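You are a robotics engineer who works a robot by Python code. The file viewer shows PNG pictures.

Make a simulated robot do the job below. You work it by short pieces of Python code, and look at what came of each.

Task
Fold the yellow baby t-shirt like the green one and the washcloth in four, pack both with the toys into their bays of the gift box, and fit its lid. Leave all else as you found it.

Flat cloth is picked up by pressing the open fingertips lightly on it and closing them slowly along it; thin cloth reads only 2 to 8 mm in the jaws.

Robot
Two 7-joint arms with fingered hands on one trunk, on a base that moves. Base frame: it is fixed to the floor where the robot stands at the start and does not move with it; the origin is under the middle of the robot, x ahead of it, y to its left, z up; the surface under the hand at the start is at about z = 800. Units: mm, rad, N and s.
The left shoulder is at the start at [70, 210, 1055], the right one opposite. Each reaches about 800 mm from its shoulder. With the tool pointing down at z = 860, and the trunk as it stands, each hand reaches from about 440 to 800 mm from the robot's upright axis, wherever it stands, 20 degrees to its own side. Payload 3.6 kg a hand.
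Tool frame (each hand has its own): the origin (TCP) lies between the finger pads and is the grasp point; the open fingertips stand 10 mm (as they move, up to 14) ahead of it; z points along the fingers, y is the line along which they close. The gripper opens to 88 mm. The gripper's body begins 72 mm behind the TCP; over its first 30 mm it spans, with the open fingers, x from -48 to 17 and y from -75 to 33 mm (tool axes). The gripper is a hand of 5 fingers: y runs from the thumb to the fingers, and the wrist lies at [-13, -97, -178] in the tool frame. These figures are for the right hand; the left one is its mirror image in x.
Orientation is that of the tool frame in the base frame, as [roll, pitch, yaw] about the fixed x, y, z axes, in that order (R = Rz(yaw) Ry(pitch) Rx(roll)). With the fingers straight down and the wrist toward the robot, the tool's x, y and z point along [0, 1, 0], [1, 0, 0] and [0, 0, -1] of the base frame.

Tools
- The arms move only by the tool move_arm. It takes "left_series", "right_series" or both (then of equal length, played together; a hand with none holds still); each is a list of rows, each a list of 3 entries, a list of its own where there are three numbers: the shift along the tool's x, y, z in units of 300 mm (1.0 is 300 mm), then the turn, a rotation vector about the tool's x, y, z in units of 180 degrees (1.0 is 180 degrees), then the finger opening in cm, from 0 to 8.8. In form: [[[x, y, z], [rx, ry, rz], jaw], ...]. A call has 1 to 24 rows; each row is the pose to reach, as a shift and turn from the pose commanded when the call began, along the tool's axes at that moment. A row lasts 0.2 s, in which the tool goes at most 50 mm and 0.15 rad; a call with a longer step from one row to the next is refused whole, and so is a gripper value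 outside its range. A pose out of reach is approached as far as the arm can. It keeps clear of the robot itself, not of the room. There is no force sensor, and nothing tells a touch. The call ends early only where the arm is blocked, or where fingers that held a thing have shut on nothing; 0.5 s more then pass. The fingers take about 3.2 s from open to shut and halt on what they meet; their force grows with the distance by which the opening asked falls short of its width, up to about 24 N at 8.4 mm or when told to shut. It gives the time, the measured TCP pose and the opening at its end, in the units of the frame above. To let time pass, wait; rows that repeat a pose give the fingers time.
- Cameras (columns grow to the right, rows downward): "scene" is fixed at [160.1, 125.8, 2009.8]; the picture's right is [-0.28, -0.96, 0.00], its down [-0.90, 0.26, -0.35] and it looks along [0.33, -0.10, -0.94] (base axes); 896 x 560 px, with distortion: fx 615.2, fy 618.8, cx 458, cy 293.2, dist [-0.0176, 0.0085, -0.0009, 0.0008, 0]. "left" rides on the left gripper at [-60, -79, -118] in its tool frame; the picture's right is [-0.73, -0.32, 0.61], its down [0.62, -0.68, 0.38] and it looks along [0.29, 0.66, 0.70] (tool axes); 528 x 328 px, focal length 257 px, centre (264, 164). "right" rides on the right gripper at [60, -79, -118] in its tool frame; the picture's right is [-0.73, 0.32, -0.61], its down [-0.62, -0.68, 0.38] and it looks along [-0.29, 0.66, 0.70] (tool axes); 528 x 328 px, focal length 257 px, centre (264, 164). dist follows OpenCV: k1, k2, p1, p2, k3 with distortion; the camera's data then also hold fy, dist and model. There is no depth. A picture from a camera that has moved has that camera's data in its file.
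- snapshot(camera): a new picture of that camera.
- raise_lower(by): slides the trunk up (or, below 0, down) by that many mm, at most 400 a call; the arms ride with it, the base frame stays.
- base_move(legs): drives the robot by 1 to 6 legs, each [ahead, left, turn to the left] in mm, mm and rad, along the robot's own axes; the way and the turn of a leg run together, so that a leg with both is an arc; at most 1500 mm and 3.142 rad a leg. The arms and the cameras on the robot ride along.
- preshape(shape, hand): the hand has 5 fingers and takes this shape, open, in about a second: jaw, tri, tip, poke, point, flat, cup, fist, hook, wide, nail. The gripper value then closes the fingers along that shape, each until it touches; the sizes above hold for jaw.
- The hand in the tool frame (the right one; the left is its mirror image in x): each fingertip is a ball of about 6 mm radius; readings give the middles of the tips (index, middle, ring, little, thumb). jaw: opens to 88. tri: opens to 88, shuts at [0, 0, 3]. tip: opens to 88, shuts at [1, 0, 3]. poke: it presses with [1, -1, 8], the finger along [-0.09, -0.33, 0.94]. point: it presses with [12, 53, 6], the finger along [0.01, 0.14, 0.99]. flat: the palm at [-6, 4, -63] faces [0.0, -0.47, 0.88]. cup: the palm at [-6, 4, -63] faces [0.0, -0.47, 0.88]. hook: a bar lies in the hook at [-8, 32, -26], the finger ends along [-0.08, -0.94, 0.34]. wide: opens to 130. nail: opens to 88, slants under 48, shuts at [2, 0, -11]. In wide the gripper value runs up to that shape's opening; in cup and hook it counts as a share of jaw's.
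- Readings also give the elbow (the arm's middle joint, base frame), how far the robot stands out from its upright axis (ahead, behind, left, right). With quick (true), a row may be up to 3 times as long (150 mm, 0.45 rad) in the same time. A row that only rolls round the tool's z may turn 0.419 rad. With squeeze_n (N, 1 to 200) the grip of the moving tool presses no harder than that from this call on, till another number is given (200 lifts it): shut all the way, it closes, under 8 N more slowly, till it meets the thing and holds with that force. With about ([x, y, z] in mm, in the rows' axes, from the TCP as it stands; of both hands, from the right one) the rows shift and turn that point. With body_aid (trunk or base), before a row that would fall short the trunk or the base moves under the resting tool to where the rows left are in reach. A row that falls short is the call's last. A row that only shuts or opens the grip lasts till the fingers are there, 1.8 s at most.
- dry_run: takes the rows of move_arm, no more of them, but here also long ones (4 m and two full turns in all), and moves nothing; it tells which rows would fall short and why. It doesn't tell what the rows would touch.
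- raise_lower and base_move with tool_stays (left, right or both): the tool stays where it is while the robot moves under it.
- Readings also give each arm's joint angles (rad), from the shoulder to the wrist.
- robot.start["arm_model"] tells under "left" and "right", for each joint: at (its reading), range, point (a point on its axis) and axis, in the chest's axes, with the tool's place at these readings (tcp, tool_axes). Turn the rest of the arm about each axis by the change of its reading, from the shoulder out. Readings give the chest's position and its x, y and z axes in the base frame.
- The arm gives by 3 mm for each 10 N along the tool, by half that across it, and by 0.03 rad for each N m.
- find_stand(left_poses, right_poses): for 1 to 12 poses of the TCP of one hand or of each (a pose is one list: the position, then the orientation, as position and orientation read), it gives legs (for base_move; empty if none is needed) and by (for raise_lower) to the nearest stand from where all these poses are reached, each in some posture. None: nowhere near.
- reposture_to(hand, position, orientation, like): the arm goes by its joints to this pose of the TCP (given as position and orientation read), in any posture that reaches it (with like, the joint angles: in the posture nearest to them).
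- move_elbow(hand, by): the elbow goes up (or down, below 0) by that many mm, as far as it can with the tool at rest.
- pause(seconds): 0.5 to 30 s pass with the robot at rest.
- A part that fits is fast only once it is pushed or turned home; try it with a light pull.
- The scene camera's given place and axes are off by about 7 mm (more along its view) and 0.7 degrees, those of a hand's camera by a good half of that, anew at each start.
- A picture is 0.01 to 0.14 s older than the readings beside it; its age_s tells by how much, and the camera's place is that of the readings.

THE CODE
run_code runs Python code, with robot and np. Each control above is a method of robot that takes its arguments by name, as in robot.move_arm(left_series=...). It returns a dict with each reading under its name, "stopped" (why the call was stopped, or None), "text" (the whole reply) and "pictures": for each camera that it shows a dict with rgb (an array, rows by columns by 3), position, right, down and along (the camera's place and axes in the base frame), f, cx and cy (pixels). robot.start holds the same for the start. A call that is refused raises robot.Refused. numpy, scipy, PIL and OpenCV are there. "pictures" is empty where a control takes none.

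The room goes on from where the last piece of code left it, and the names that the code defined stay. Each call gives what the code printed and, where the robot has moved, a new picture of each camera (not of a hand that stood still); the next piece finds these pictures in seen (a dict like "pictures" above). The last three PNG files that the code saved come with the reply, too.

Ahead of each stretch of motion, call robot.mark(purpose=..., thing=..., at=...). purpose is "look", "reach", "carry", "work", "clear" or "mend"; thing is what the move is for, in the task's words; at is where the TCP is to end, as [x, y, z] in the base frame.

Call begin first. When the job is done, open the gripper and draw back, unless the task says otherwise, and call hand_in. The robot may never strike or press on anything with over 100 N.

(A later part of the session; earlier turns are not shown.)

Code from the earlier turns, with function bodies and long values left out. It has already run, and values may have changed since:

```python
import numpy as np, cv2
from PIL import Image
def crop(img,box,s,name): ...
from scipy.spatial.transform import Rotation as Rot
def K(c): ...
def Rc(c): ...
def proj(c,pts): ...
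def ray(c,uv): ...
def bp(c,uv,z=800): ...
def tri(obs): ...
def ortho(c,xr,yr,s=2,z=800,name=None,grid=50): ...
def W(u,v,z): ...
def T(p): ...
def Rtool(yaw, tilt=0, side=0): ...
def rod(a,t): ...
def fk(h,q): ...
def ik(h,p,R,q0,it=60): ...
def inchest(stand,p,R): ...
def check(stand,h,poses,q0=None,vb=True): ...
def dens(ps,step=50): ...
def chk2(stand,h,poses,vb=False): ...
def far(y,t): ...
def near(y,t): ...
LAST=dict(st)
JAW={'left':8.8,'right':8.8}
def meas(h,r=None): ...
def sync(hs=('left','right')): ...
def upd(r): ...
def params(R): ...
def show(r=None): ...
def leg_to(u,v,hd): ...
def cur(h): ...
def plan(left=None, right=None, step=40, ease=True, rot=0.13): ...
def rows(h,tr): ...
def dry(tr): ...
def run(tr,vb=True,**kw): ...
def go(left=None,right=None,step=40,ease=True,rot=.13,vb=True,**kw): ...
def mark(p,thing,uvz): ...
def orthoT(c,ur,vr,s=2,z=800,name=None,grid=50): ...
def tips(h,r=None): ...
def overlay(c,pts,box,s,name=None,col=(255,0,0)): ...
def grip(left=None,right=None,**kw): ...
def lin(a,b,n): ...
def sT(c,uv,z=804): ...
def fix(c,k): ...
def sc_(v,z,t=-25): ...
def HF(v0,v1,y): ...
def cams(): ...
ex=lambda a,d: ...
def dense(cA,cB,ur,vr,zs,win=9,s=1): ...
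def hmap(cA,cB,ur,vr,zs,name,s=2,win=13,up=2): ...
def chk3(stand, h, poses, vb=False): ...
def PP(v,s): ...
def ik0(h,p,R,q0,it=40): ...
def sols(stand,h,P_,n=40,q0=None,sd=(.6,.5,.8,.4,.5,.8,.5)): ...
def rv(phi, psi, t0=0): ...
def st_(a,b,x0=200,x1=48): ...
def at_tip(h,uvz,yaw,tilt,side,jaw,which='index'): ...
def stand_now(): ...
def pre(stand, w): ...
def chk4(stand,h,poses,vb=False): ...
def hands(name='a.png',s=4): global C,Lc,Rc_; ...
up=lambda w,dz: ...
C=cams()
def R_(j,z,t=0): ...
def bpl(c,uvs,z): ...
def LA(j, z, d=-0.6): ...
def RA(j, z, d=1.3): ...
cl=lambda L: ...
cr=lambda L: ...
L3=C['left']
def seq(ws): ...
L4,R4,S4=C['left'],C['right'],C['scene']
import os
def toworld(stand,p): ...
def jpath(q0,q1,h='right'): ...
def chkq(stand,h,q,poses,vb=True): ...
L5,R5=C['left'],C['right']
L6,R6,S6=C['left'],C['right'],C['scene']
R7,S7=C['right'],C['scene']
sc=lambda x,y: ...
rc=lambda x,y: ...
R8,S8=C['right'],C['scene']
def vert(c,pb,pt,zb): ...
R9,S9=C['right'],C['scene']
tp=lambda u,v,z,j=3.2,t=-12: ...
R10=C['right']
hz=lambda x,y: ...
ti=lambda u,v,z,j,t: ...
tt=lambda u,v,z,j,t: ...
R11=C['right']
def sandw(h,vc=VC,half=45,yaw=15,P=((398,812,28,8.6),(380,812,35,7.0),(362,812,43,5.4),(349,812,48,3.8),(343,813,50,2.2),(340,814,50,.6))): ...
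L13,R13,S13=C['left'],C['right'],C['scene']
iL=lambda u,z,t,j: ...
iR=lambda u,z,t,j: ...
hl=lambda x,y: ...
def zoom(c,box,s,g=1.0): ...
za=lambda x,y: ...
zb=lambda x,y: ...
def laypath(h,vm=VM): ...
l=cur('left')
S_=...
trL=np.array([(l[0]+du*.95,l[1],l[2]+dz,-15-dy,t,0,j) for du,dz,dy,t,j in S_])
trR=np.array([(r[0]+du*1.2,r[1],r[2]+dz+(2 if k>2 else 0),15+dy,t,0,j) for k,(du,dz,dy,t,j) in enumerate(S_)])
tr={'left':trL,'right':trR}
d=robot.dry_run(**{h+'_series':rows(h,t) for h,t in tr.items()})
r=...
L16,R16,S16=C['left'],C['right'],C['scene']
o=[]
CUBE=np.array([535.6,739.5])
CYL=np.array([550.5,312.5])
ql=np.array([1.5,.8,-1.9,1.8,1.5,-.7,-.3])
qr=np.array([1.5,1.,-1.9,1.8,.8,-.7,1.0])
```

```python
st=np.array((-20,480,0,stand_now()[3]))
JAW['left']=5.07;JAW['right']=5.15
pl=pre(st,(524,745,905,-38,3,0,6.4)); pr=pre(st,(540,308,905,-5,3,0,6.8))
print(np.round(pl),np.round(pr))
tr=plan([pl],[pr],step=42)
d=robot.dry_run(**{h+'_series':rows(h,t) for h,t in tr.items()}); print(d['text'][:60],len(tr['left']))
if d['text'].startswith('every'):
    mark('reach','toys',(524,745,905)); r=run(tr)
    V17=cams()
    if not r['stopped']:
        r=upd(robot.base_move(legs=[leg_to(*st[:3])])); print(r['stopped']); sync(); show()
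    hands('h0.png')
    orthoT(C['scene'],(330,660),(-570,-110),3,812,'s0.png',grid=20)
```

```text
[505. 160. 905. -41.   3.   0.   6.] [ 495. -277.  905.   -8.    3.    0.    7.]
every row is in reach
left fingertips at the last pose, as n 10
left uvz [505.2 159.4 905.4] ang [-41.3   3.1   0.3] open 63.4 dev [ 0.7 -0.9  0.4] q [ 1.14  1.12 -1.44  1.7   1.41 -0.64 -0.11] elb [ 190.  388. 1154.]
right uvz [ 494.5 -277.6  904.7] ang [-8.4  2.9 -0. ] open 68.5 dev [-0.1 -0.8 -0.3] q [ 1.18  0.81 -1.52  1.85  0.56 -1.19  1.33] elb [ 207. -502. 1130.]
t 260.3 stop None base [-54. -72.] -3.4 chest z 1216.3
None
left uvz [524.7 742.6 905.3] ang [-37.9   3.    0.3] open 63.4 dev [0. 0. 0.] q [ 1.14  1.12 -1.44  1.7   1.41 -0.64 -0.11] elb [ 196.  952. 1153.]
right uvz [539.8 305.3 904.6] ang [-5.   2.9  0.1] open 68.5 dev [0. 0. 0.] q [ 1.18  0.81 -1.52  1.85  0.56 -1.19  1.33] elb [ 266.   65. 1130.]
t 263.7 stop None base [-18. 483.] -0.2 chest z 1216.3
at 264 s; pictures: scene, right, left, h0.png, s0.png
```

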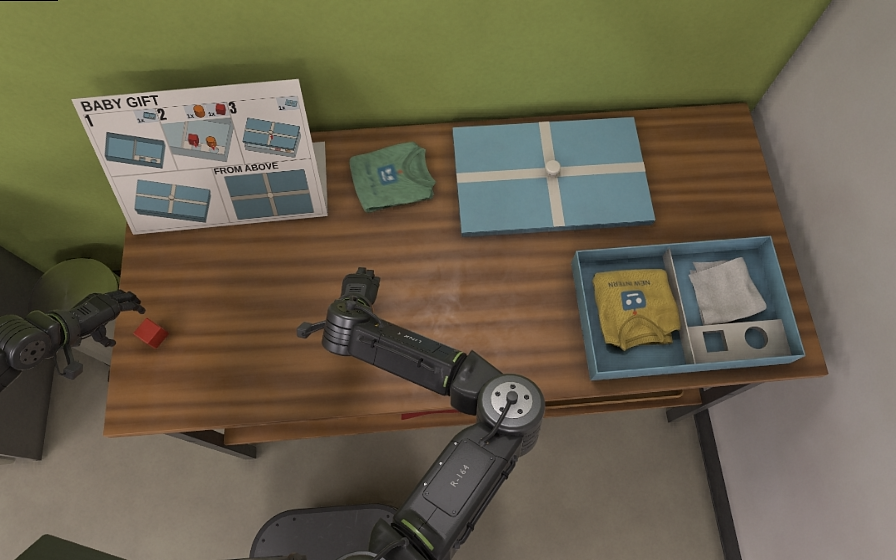

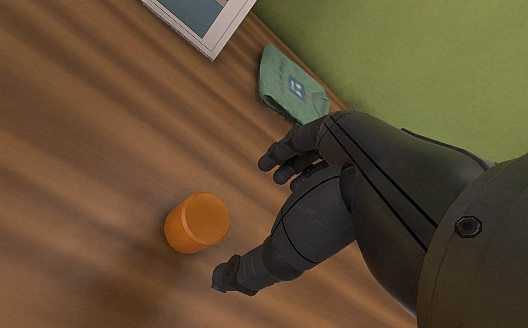

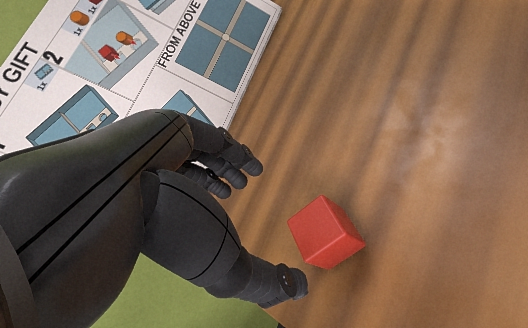

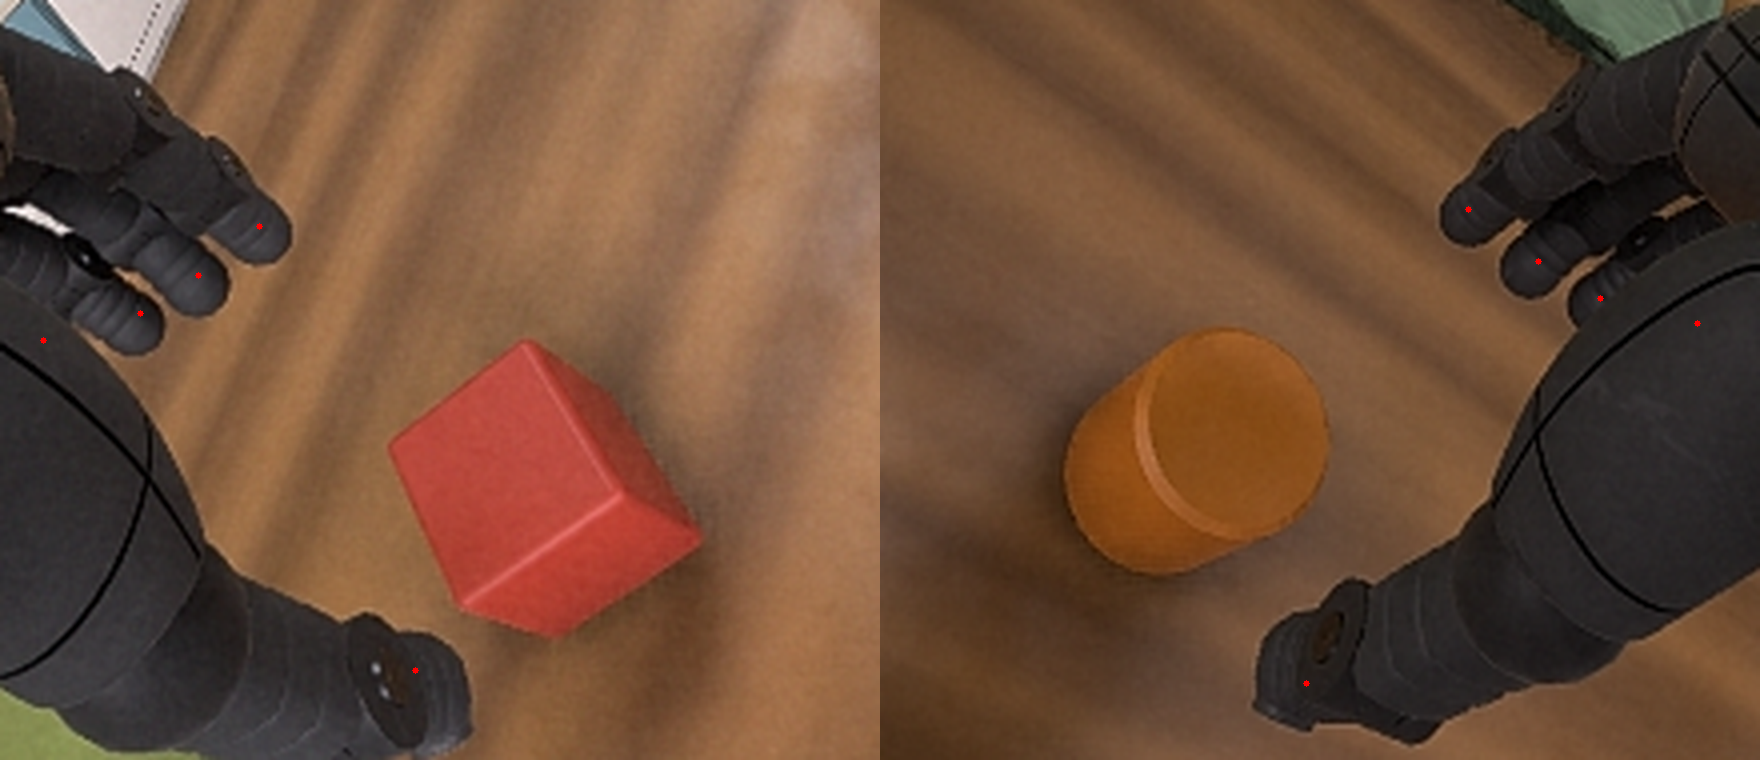

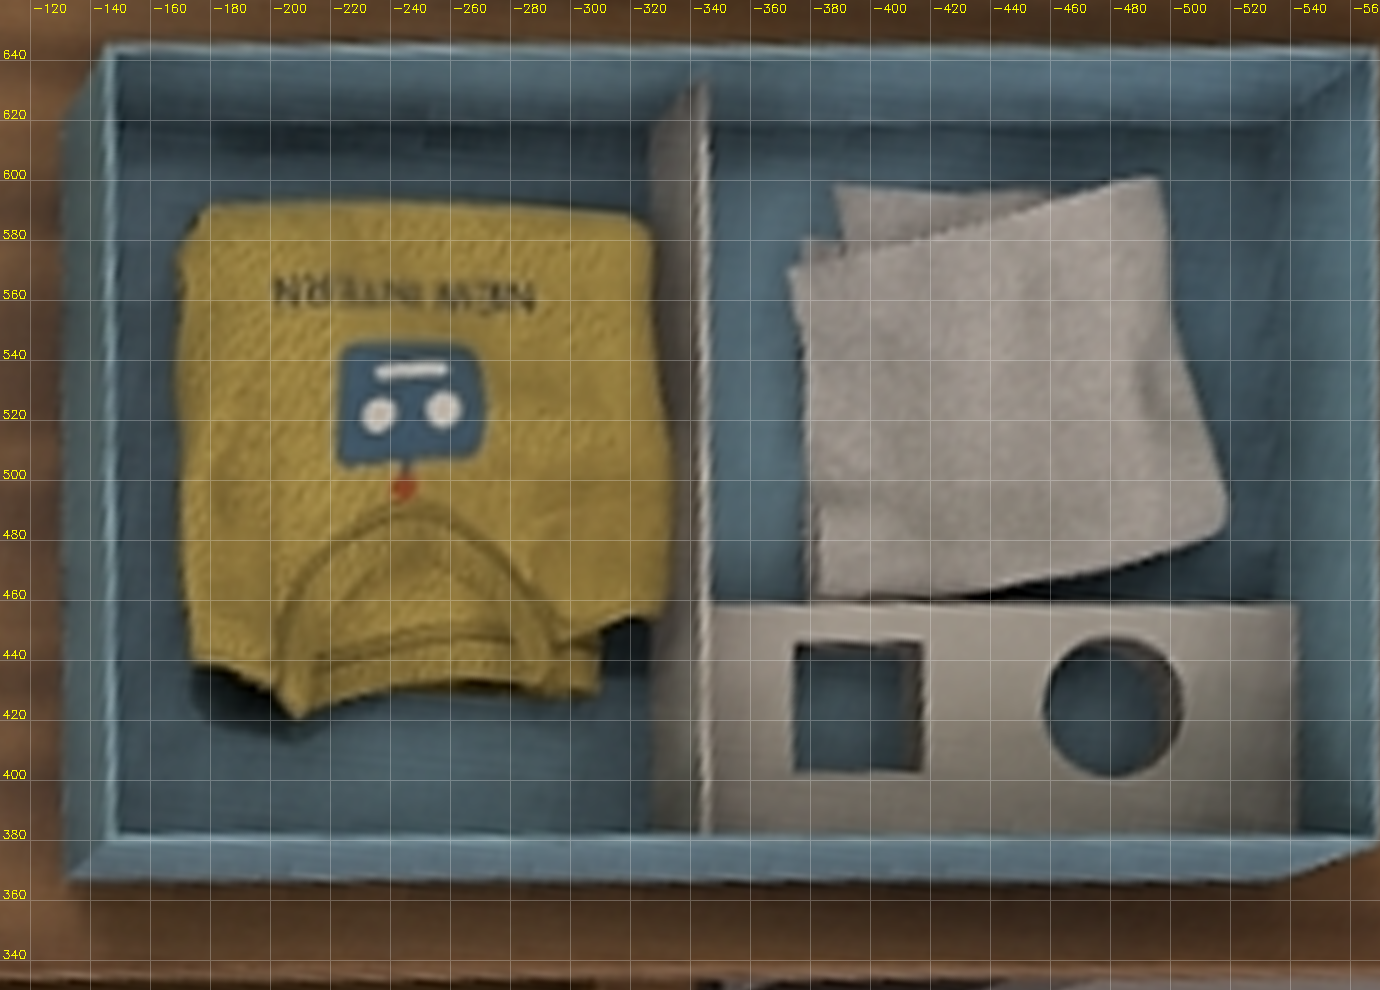

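```python
from scipy.optimize import least_squares
L18,R18,S18=C['left'],C['right'],C['scene']
def cubepts(x,z0=800):
    u,v,a,s=x[:4];c,n=np.cos(np.radians(a)),np.sin(np.radians(a));e1=np.array([c,n]);e2=np.array([-n,c])
    o=[np.array([u,v])+s/2*(i*e1+j*e2) for i,j in((1,-1),(1,1),(-1,1),(-1,-1))]
    return np.array([W(*p,z0+s) for p in o]+[W(*p,z0) for p in o])
obs=np.array([hl(*p) for p in ((527,336),(386,446),(460,610),(622,494),(556,641),(705,540))])
f=least_squares(lambda x:(proj(L18,cubepts(x)[[0,1,2,3,6,7]])-obs).ravel(),[535,740,-38,39]);print('cube',f.x.round(1),f.fun.round(1))
def circ(c,u,v,z,r,n=360):
    a=np.linspace(0,2*np.pi,n); return proj(c,[W(u+r*np.cos(t),v+r*np.sin(t),z) for t in a])
def dpoly(P,q): 
    return np.array([np.min(np.linalg.norm(P-p,axis=1)) for p in q])
top=np.array([hz(*p) for p in ((1225,326),(1290,352),(1329,430),(1300,510),(1245,542),(1180,510),(1142,460),(1138,390),(1170,345))])
bot=np.array([hz(*p) for p in ((1064,475),(1075,430),(1085,535),(1150,574),(1180,572))])
f=least_squares(lambda x:np.r_[dpoly(circ(R18,x[0],x[1],800+x[3],x[2],1500),top),dpoly(circ(R18,x[0],x[1],801,x[2],1500),bot)],[551,312,21,39],diff_step=1e-3);print('cyl',f.x.round(1),f.fun.round(1))
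```

```text
cube [533.2 735.5 -36.8  38.8] [-0.4  0.3 -0.2  0.   0.1 -0.1  1.   0.  -0.5 -0.3 -0.2  0.1]
cyl [557.  308.1  21.5  37.7] [0.1 0.3 0.1 1.  1.1 0.7 0.3 0.7 0.  0.3 0.4 0.4 0.1 0.3]
at 264 s; pictures: none, as the robot has not moved
```

```python
from PIL import ImageDraw
VIEWS={'L3':L3,'L4':L4,'L5':L5,'L13':L13,'L16':L16,'L17':V17['left'],'L18':L18,'R5':R5,'R6':R6,'R7':R7,'R8':R8,'R9':R9,'R10':R10,'R11':R11,'R13':R13,'R16':R16,'R17':V17['right'],'R18':R18,'S':S18,'S13':S13}
Image.fromarray(np.vstack([np.hstack([VIEWS[k]['rgb'] for k in r]) for r in (('L3','L4','L5'),('L16','L17','R17'),('R5','R6','R11'))])).save('a.png')
for n,a,b in (('lidNL',(194,66),(461,228)),('lidFL',(258,3),(453,127))):
    p,e=tri([(R5,a),(S18,b)]);print(n,T(p).round(1),np.round(e,1))
for n,a,b in (('lidFR',(153,137),(635,117)),('lidNR',(90,179),(654,217))):
    p,e=tri([(R7,a),(S18,b)]);print(n,T(p).round(1),np.round(e,1))
print(T(bp(L18,(281,7),800)),T(bp(R18,(213,61),800)),T(bp(L13,(302,111),800)))
```

```text
lidNL [731.8  91.8 785.9] [0.7 0.7]
lidFL [968.1  89.1 824.3] [1.3 1.3]
lidFR [ 959.8 -331.5  826.1] [3. 3.]
lidNR [ 707.4 -327.5  821.2] [4. 4.]
[788.30718426 370.24941897 800.        ] [785.07902895 376.35351851 800.        ] [790.43743177 377.2180679  800.        ]
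at 264 s; pictures: a.png
```

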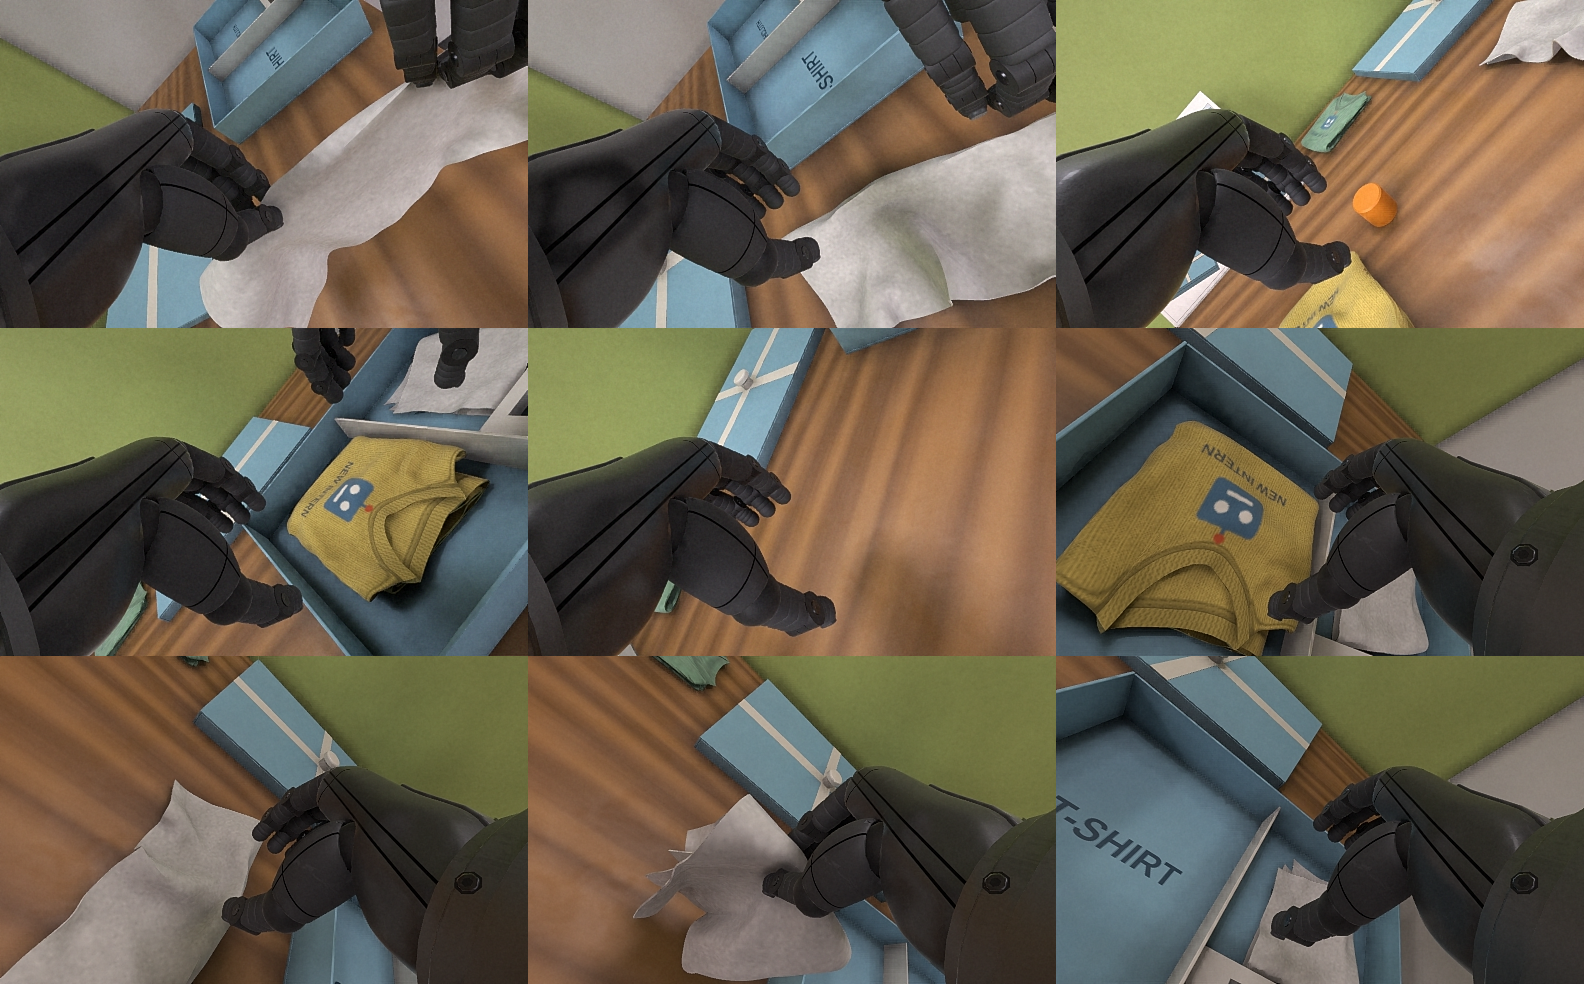

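```python
FE={'sqFL':(457.2,-375.5,818.5),'sqFR':(458,-418,818.5),'sqNL':(415.3,-376,818.5),'sqNR':(416,-418.3,818.5),'trayL':(469.1,-338.9,818.5),'divR':(633,-337,843),
'boxFL':(636,-139,859),'boxFR':(637,-546,859),'boxNL':(378,-140,859),'boxNR':(379,-546,859),'lidFL':(968,89,825),'lidFR':(968,-331,825),'lidNR':(707,-329,825),'lidNL':(707,92,825),'card':(787,376,801)}
want={'L3':['boxFL','boxFR','divR'],'L4':['boxFL','boxFR','divR'],'L5':['lidFL','lidNL'],'L13':['card'],'L16':['lidFR','lidNR','divR','boxFL','trayL'],'L18':['card'],
'R5':['lidFL','lidNL'],'R6':['lidFL','lidNL'],'R7':['lidFR','lidNR','divR'],'R8':['sqFL','sqFR','sqNL','trayL','divR','lidFR'],'R9':['sqFL','sqFR','sqNL','trayL','divR','lidNR'],'R10':['trayL','divR'],'R11':['boxFL','lidFR','lidNR','divR','sqFL','trayL'],'R13':['card'],'R16':['boxFL','lidFL','lidNL'],'R17':['boxFL','lidFR','lidNR'],'R18':['card'],
'S':['sqFL','sqFR','sqNL','sqNR','boxFL','boxFR','boxNL','boxNR','lidFL','lidFR','lidNR','lidNL','card','divR']}
TL=[]
def tiles(items,name,n=8,hw=10,z=10):
    ims=[];meta=[]
    for k,f,p in items:
        c=VIEWS[k];x0,y0=int(round(p[0]))-hw,int(round(p[1]))-hw
        a=np.pad(c['rgb'],((60,60),(60,60),(0,0)))[y0+60:y0+60+2*hw,x0+60:x0+60+2*hw].astype(float)
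        a=np.clip((a-a.min())/(a.max()-a.min()+1)*255,0,255).astype(np.uint8)
        im=Image.fromarray(a).resize((2*hw*z,2*hw*z),Image.BICUBIC);d=ImageDraw.Draw(im);d.text((3,2),k+' '+f,fill=(255,255,0));d.rectangle((0,0,2*hw*z-1,2*hw*z-1),outline=(255,255,255))
        ims.append(np.array(im));meta.append((k,f,x0,y0))
    while len(ims)%n: ims.append(np.zeros_like(ims[0]))
    Image.fromarray(np.vstack([np.hstack(ims[i:i+n]) for i in range(0,len(ims),n)])).save(name);return meta
items=[(k,f,proj(VIEWS[k],W(*FE[f]))[0]) for k in want for f in want[k]]
items=[i for i in items if -5<i[2][0]<900 and -5<i[2][1]<565]
M1=tiles(items[:32],'a.png');M2=tiles(items[32:],'b.png');print(len(items))
```

```text
64
at 264 s; pictures: a.png, b.png
```

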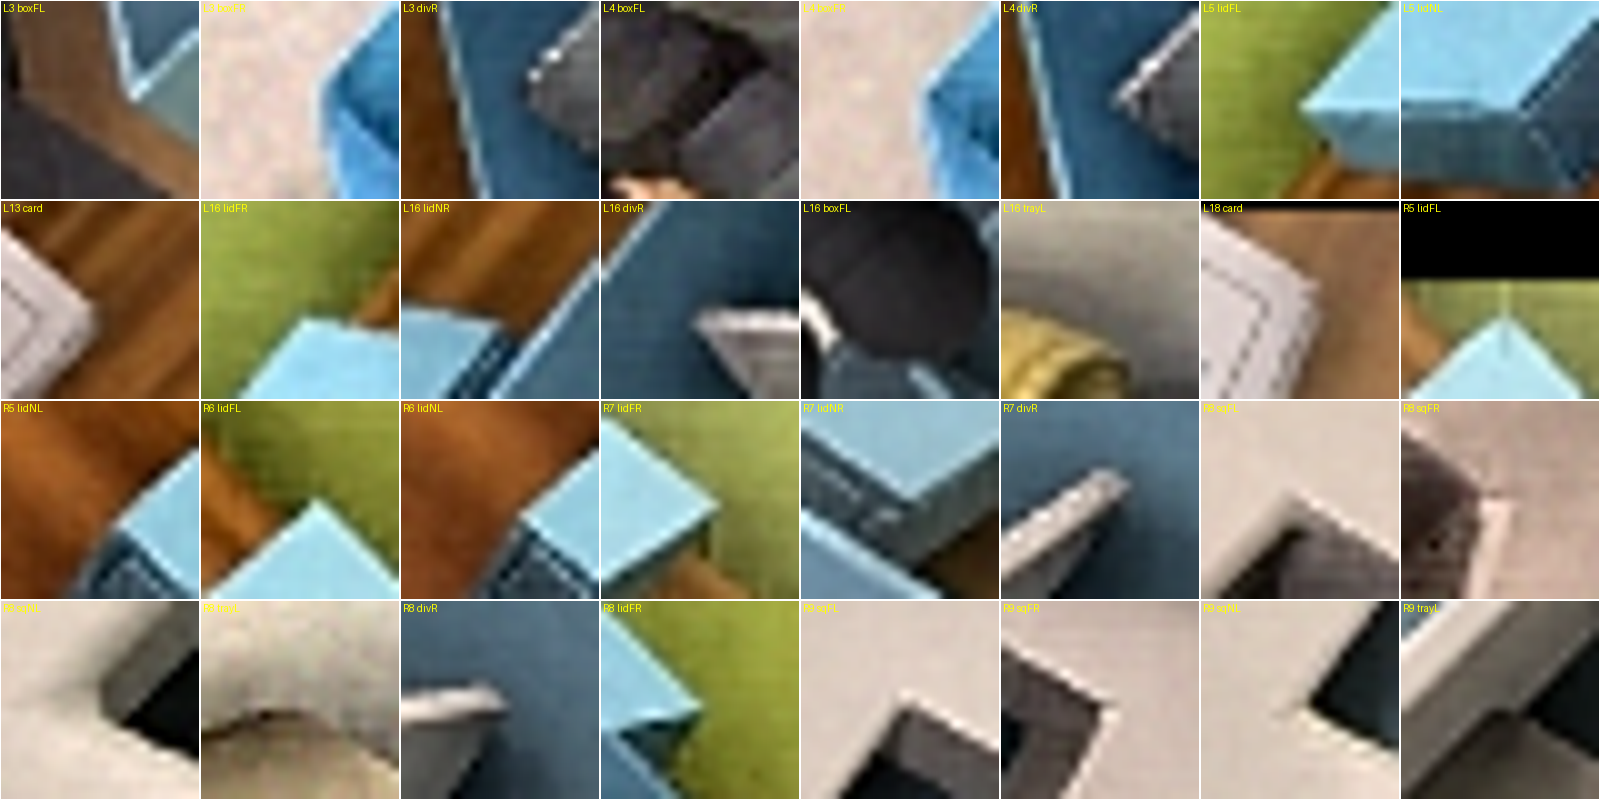

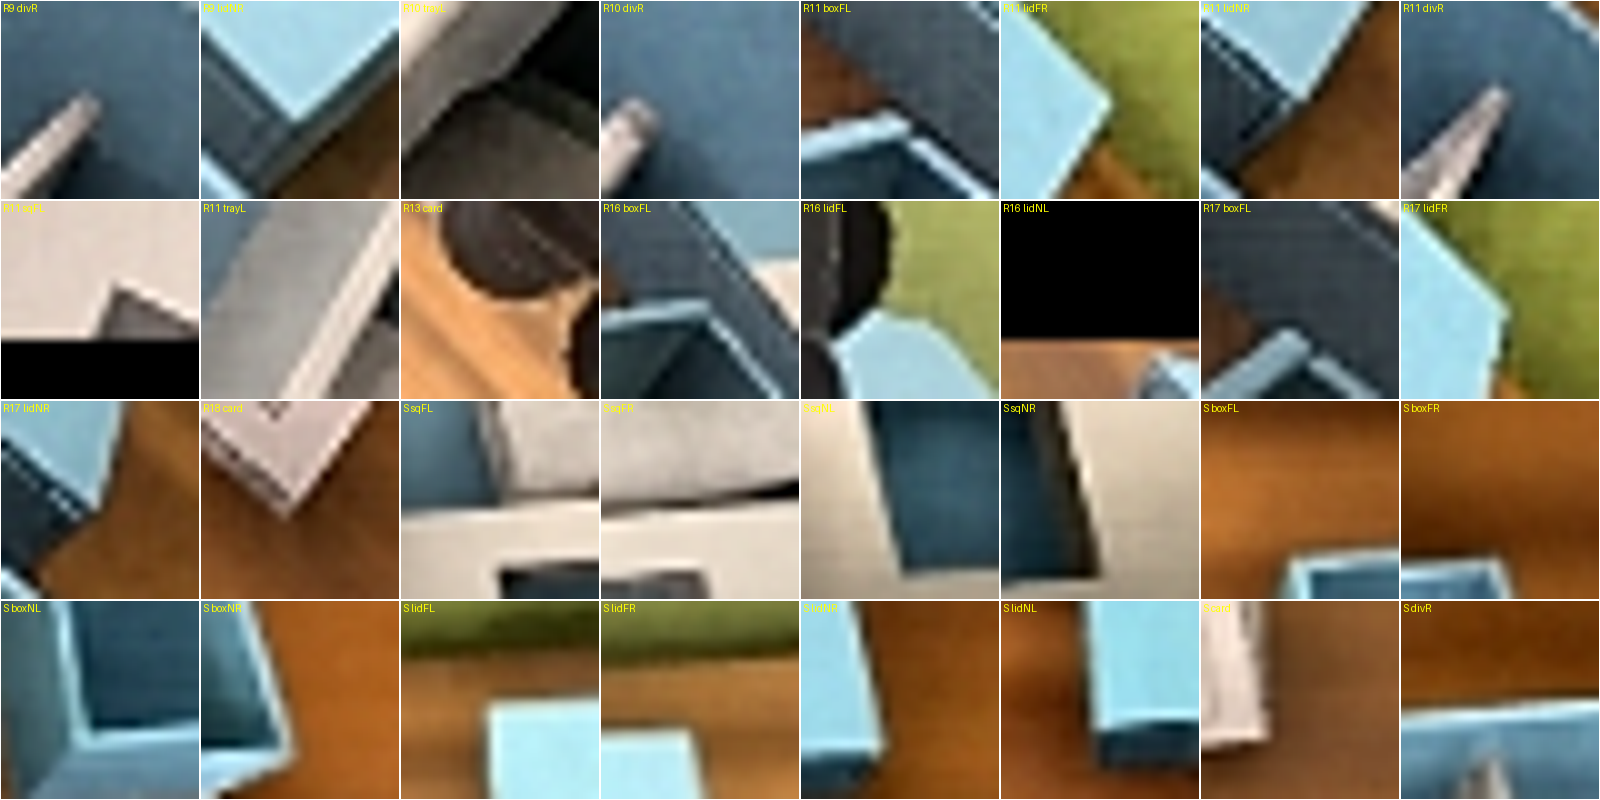

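```python
pk1={0:(132,102),1:(320,92),4:(918,92),5:(1112,97),6:(1297,108),7:(1521,111),8:(97,315),9:(303,315),10:(505,322),11:(697,312),14:(1320,288),15:(1505,310),16:(113,523),17:(318,496),18:(517,514),19:(722,506),20:(910,502),21:(1130,487),22:(1292,492),23:(1513,497),24:(88,698),25:(275,712),26:(508,708),27:(705,710),28:(903,692),29:(1120,708),30:(1295,708),31:(1500,708)}
pk2={0:(102,108),1:(297,124),3:(660,118),4:(893,108),5:(1114,101),6:(1300,102),7:(1511,95),8:(115,284),11:(698,298),14:(1292,327),15:(1511,312),16:(98,513),17:(290,510),18:(496,566),19:(704,568),20:(901,577),21:(1103,580),22:(1290,556),23:(1500,556),24:(75,752),25:(298,755),26:(484,703),27:(691,730),28:(886,748),29:(1094,730),30:(1271,738),31:(1498,750)}
def picks(M,pk,n=8,z=10,w=200):
    return [(M[i][0],M[i][1],np.array([M[i][2]+(x-(i%n)*w)/z-.5,M[i][3]+(y-(i//n)*w)/z-.5])) for i,(x,y) in pk.items()]
OBS=picks(M1,pk1)+picks(M2,pk2)
for nme,p,sp in zip(('cA','cB','cC','cD'),obs[:4],((538.5,712.5),(563,742.5),(532.5,767),(508.5,736))):
    OBS+=[('L18',nme,p),('S',nme,proj(S16,W(*sp,839))[0])]; FE[nme]=(*sp,839)
OBS+=[('L18','cC0',obs[4]),('L18','cD0',obs[5])]
FE['cyl']=(553,311,838)
OBS+=[('S','cyl',proj(S16,W(550.5,312.5,839))[0]),('R18','cyl',proj(R18,W(557,308.1,837.7))[0]),('L5','cyl',np.array([285+312/12-.5,172+310/12-.5])),('L13','cyl',np.array([360+(1185-840)/12-.5,40+325/12-.5]))]
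def kind(k): return {'L':'left','R':'right','S':'scene'}[k[0]]
def unfix(c,k):
    c=dict(c)
    if k=='scene': c['position']=c['position']+W(3.5,4.5,0)
    else: c['cx']=264.;c['cy']=164.
    return c
def adj(c,x):
    c=dict(c);B=np.array([c['right'],c['down'],c['along']]).T
    B2=B@Rot.from_rotvec(x[:3]).as_matrix(); c['position']=c['position']+B@x[3:6]
    c['right'],c['down'],c['along']=B2.T; return c
def bundle(OBS,extra=None):
    global BA
    vs=sorted({o[0] for o in OBS if o[0][0]!='S'}); fs=sorted({o[1] for o in OBS if o[1] in FE})
    RAW={k:unfix(VIEWS[k],kind(k)) if not VIEWS[k].get('raw') else VIEWS[k]['raw'] for k in {o[0] for o in OBS}}
    def unpack(x):
        cm={k:x[6*i:6*i+6] for i,k in enumerate(('left','right','scene'))}
        pv={k:x[18+6*i:24+6*i] for i,k in enumerate(vs)};n=18+6*len(vs)
        P={f:x[n+3*i:n+3*i+3] for i,f in enumerate(fs)}
        P['cC0']=np.r_[P['cC'][:2],800.3];P['cD0']=np.r_[P['cD'][:2],800.3]
        return cm,pv,P
    def res(x,vb=False):
        cm,pv,P=unpack(x);cs={k:adj(adj(RAW[k],cm[kind(k)]),pv.get(k,np.zeros(6))) for k in RAW};r=[]
        for k,f,p in OBS:
            e=proj(cs[k],W(*P[f]))[0]-p; r+=list(e/(1.0 if f in('card','divR','trayL','cyl') else .45))
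            if vb and np.abs(e).max()>.9: print(k,f,e.round(1))
        for k in cm: r+=list(cm[k][:3]/(.012 if k=='scene' else .007))+list(cm[k][3:]/(7 if k=='scene' else 4))
        for k in pv: r+=list(pv[k][:3]/.002)+list(pv[k][3:]/.6)
        for k,h in(('L18','left'),('R18','right')):
            c=adj(RAW[k],cm[h]); e=proj(c,TIPS[h])-proj(VIEWS[k],TIPS[h])-[0,1]; r+=list(e.ravel()/1.5)
            if vb: print('tips',h,e.round(1).tolist())
        for g in(('lidFL','lidFR','lidNL','lidNR'),('boxFL','boxFR','boxNL','boxNR'),('sqFL','sqFR','sqNL','sqNR','trayL'),('cA','cB','cC','cD')):
            z=np.array([P[f][2] for f in g]); r+=list((z-z.mean())/.2)
        for a,b,c_,d in(('lidFL','lidFR','lidNR','lidNL'),('boxFL','boxFR','boxNR','boxNL'),('sqFL','sqFR','sqNR','sqNL')):
            r+=list((P[a]+P[c_]-P[b]-P[d])[:2]/.2)+[(np.linalg.norm(P[a]-P[c_])-np.linalg.norm(P[b]-P[d]))/.2]
        r+=[(P['card'][2]-801.5)/1.5]
        return np.array(r)
    x0=np.r_[np.zeros(18+6*len(vs)),np.ravel([FE[f] for f in fs])]
    sc_=np.r_[np.tile([.003]*3+[1]*3,3+len(vs)),np.ones(3*len(fs))]
    s=least_squares(res,x0,x_scale=sc_,loss='soft_l1',max_nfev=40);res(s.x,True)
    cm,pv,P=unpack(s.x);BA=(cm,pv,P)
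    for k in cm: print(k,np.degrees(cm[k][:3]).round(2),cm[k][3:].round(1))
    for f in P: print(f,P[f].round(1),end='; ')
    print('cost',s.cost)
TIPS={h:np.array(tips(h))[:2] for h in('left','right')}
bundle(OBS)
```

```text
tips left [[0.0, -0.3], [-0.2, -0.0]]
tips right [[0.6, -0.0], [0.1, -0.5]]
left [0.02 0.01 0.08] [ 1.5 -1.8  3.5]
right [-0.04  0.24  0.09] [ 2.2 -0.5 -6.4]
scene [ 0.08  0.14 -0.57] [ 2.5 -0.7  2.6]
boxFL [ 633.5 -134.1  858.9]; boxFR [ 637.7 -544.   858.9]; boxNL [ 377.2 -136.7  858.9]; boxNR [ 381.4 -546.6  858.9]; cA [537.8 708.1 839.6]; cB [561.1 738.8 839.5]; cC [530.6 762.  839.5]; cD [508.  731.2 839.6]; card [781.8 382.5 802.3]; cyl [554.5 310.6 838.2]; divR [ 632.4 -333.1  843.7]; lidFL [974.8  94.8 822.5]; lidFR [ 973.8 -325.4  822.5]; lidNL [709.   95.5 822.5]; lidNR [ 708.  -324.7  822.5]; sqFL [ 454.8 -373.2  819.4]; sqFR [ 455.6 -417.7  819.3]; sqNL [ 411.5 -374.1  819.3]; sqNR [ 412.4 -418.5  819.3]; trayL [ 465.9 -335.8  819.3]; cC0 [530.6 762.  800.3]; cD0 [508.  731.2 800.3]; cost 12.796023154314875
at 264 s; pictures: none, as the robot has not moved
```

```python
def fix(c,k):
    raw=dict(c); c=adj(raw,BA[0][k]); c['raw']=raw; return c
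def refix(c,k): return fix(c['raw'] if 'raw' in c else unfix(c,k),k)
JAW['left']=6.34;JAW['right']=6.85
CUBE=np.array([534.4,735.0]);CYL=np.array([554.5,310.6])
Rl=Rtool(-37.5,0,0); pl=T(W(*CUBE,830)+Rl[:,0]*2.5)
Rr=Rtool(-5,0,0); pr=T(W(*CYL,829.5)+Rr[:,0]*1.0)
wl=[(pl[0]-1,pl[1],862,-37.5,0,0,6.2),(*pl,-37.5,0,0,5.8)]
wr=[(pr[0]-1,pr[1],862,-5,0,0,6.6),(*pr,-5,0,0,6.2)]
mark('reach','toys',wl[-1]); go(wl,wr,step=24)
hands('h0.png')
```

```text
left uvz [535.9 737.8 829.5] ang [-37.4   0.   -0.1] open 57.6 dev [-0.   0.8 -0.5] q [ 1.04  0.98 -1.47  1.5   1.39 -0.56 -0.16] elb [ 221.  927. 1119.]
right uvz [554.9 312.  830. ] ang [-5.  -0.  -0.1] open 64.3 dev [0.3 0.4 0.5] q [ 1.07  0.69 -1.54  1.61  0.52 -1.06  1.31] elb [ 274.   93. 1096.]
t 265.3 stop None base [-18. 483.] -0.2 chest z 1216.3
at 265 s; pictures: scene, right, left, h0.png
```

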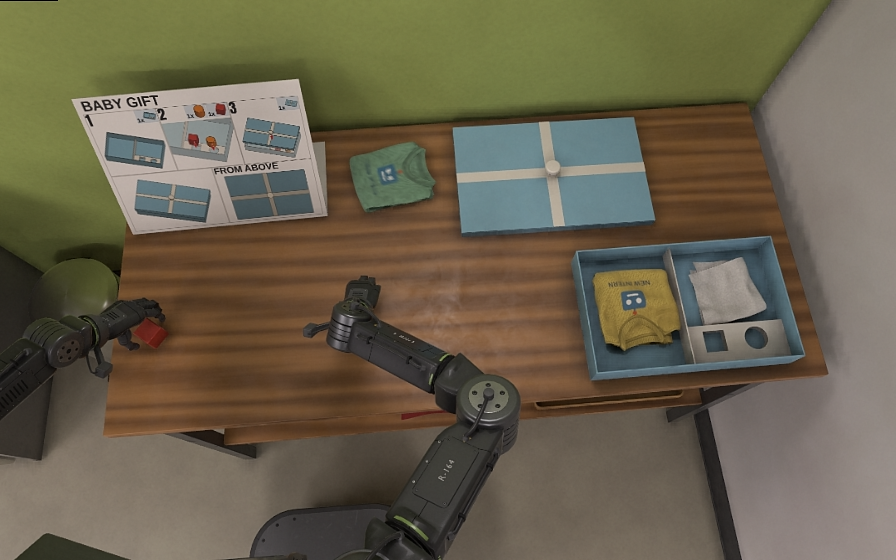

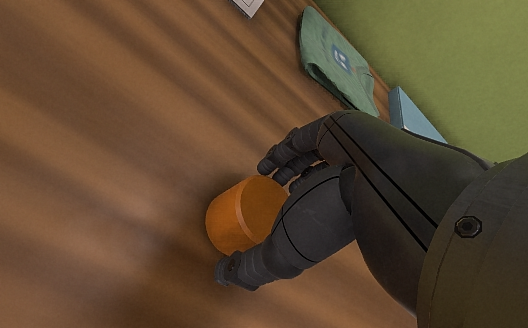

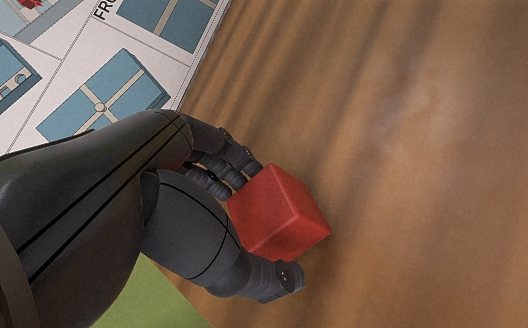

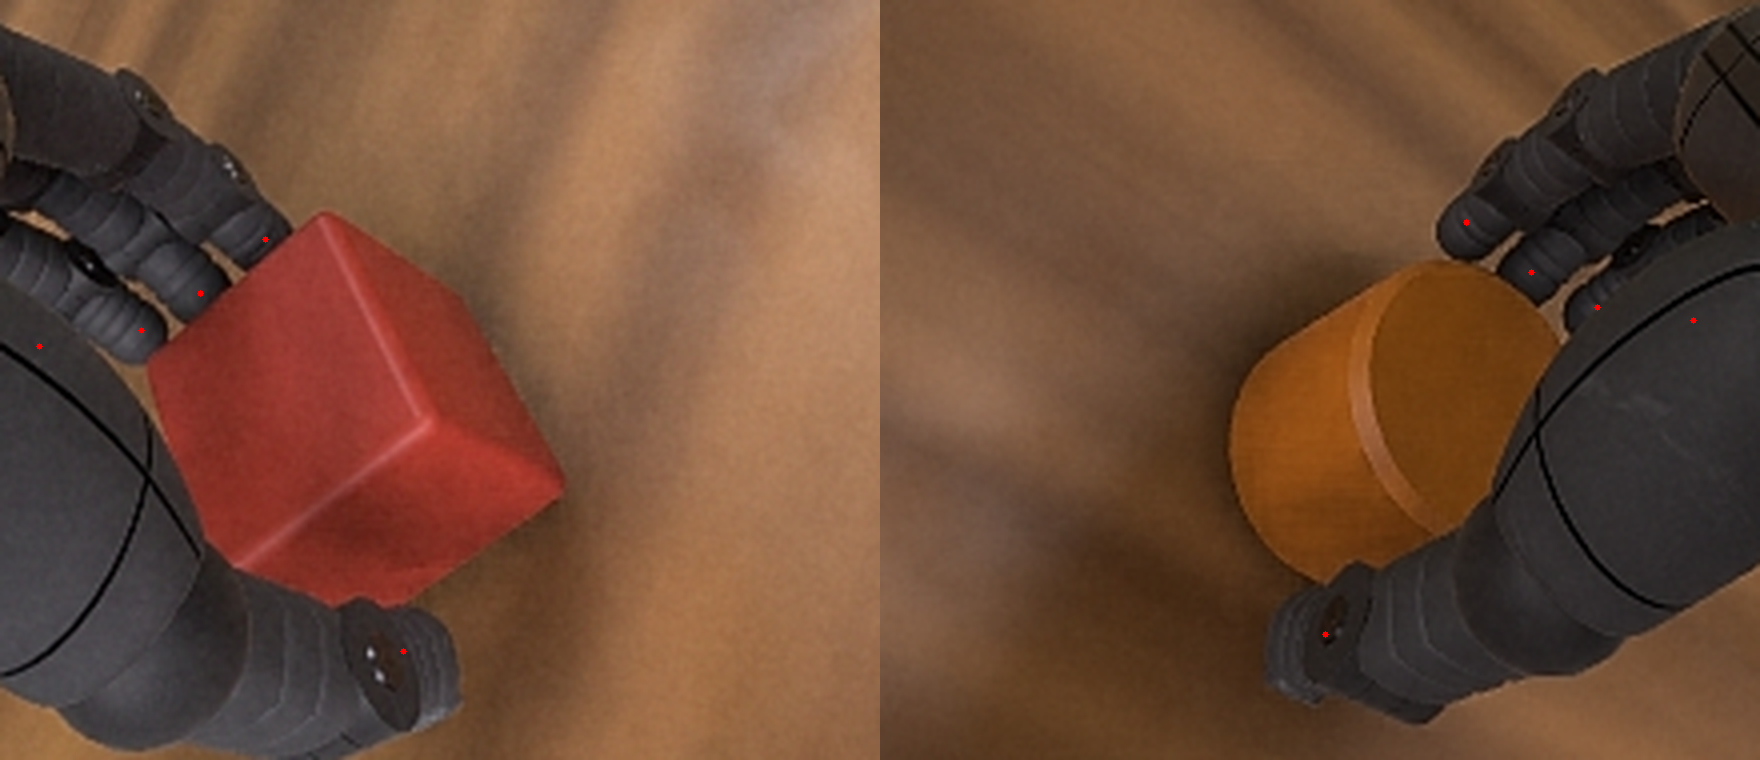

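```python
L19,R19=C['left'],C['right']
mark('reach','toys',cur('left'))
grip([2.9],[3.3],squeeze_n=14)
L20,R20=[cams()[k] for k in('left','right')]
l=cur('left');r=cur('right')
if LAST['left_opening']>33 and LAST['right_opening']>37:
    mark('carry','toys',up(l,50))
    go([up(l,50)],[up(r,50)],step=20)
hands('h0.png')
for h in('left','right'): print(h,np.round(LAST[h+'_fingertips'],1).tolist())
```

```text
left uvz [536.1 737.8 829.5] ang [-37.4   0.1  -0.1] open 35.0 dev [ 0.2  0.8 -0.5] q [ 1.04  0.98 -1.47  1.5   1.39 -0.56 -0.16] elb [ 221.  926. 1119.]
right uvz [555.2 312.4 829.3] ang [-5.  -0.  -0.1] open 35.5 dev [ 0.6  0.8 -0.2] q [ 1.07  0.69 -1.54  1.61  0.52 -1.05  1.31] elb [ 275.   95. 1095.]
t 266.8 stop None base [-18. 483.] -0.2 chest z 1216.3
left [[-5.0, 24.5, 3.3], [8.5, 25.0, 2.6], [22.9, 19.5, -0.5], [34.4, 20.1, -10.1], [0.0, -21.9, 2.2]]
right [[5.2, 22.9, 3.1], [-9.9, 24.5, 2.6], [-23.5, 17.6, 0.4], [-36.8, 17.7, -9.8], [0.1, -26.0, 1.8]]
at 267 s; pictures: scene, right, left, h0.png
```

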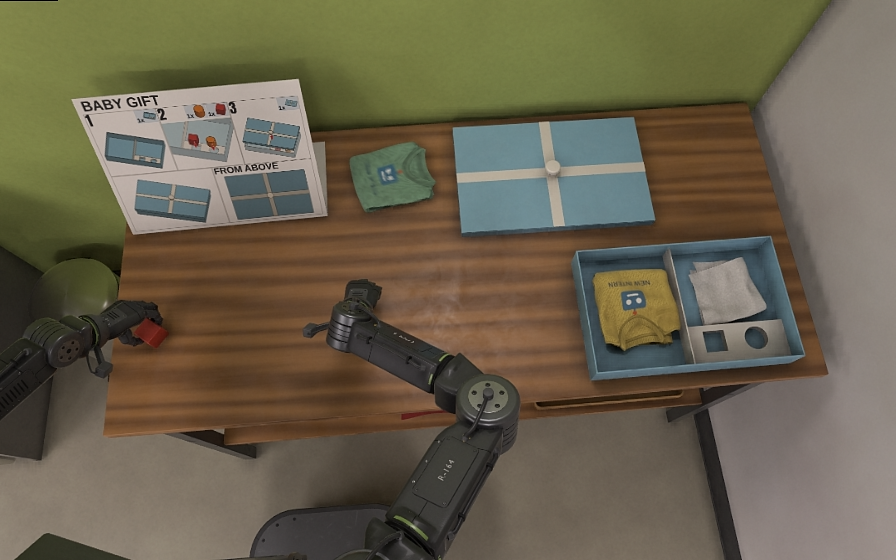

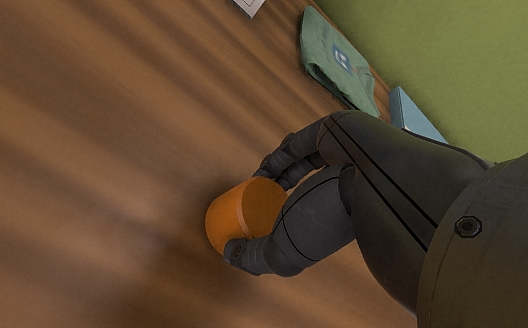

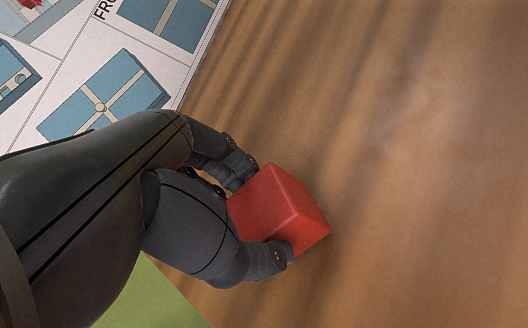

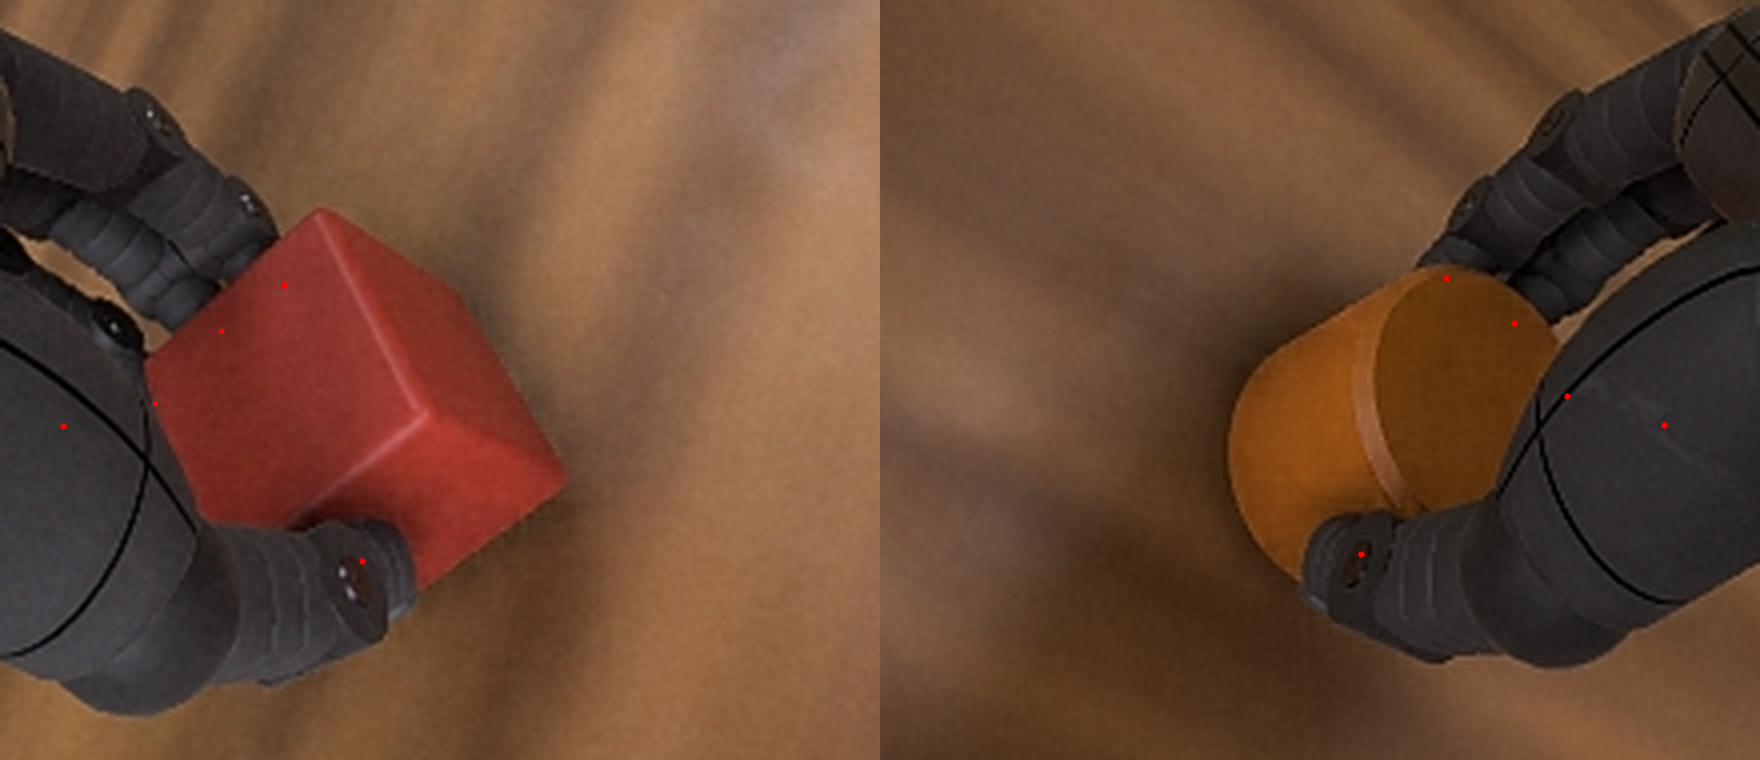

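```python
Sx=cams()['scene']
print('skirting foot',[T(bp(Sx,x,0)).round() for x in ((696,414),(720,558))], 'wall/skirting top',[T(bp(Sx,x,80)).round() for x in ((708,412),(734,558))])
RH=np.array([434.4,-480.5]);SQ=np.array([433.6,-395.9])
orthoT(Sx,(390,480),(-530,-350),8,819.3,'a.png',grid=10)
for st in ((40,-50,-20),(50,-40,-22),(60,-40,-25),(60,-30,-28),(50,-60,-25)):
    st=np.array(st+(1217,))
    a,q=chkq(st,'left',ql,[(*SQ,920,-89,0,0),(*SQ,833,-89,0,0)],False)
    b,q2=chkq(st,'right',qr,[(*RH,920,-20,0,0),(*RH,833,-20,0,0)],False)
    out=[]
    for y in (-20,-45):
        c,q3=chkq(st,'left',q,[(*SQ,930,-89,0,0),(841,-115,920,y,0,0),(841,-115,840,y,0,0),(841,-115,920,y,0,0),(507,-340,920,y,0,0),(507,-340,875,y,0,0)],False); out.append(float(c))
    print(st[:3],'cube',a,'cyl',b,'elbow',toworld(st,fk('right',q2)[2][3]).round(),'lid',out)
```

```text
skirting foot [array([ 402., -658.,   -0.]), array([ -30., -641.,   -0.])] wall/skirting top [array([ 394., -665.,   80.]), array([ -27., -650.,   80.])]
[ 40 -50 -20] cube 0.33 cyl 0.43 elbow [  80. -555. 1107.] lid [-15.05, -0.87]
[ 50 -40 -22] cube 0.34 cyl 0.45 elbow [  76. -545. 1106.] lid [-14.74, -0.63]
[ 60 -40 -25] cube 0.42 cyl 0.45 elbow [  73. -542. 1101.] lid [-0.17, -0.4]
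[ 60 -30 -28] cube 0.46 cyl 0.46 elbow [  67. -527. 1096.] lid [-15.0, -0.29]
[ 50 -60 -25] cube 0.49 cyl 0.41 elbow [  77. -558. 1097.] lid [-0.26, -14.65]
at 267 s; pictures: a.png
```

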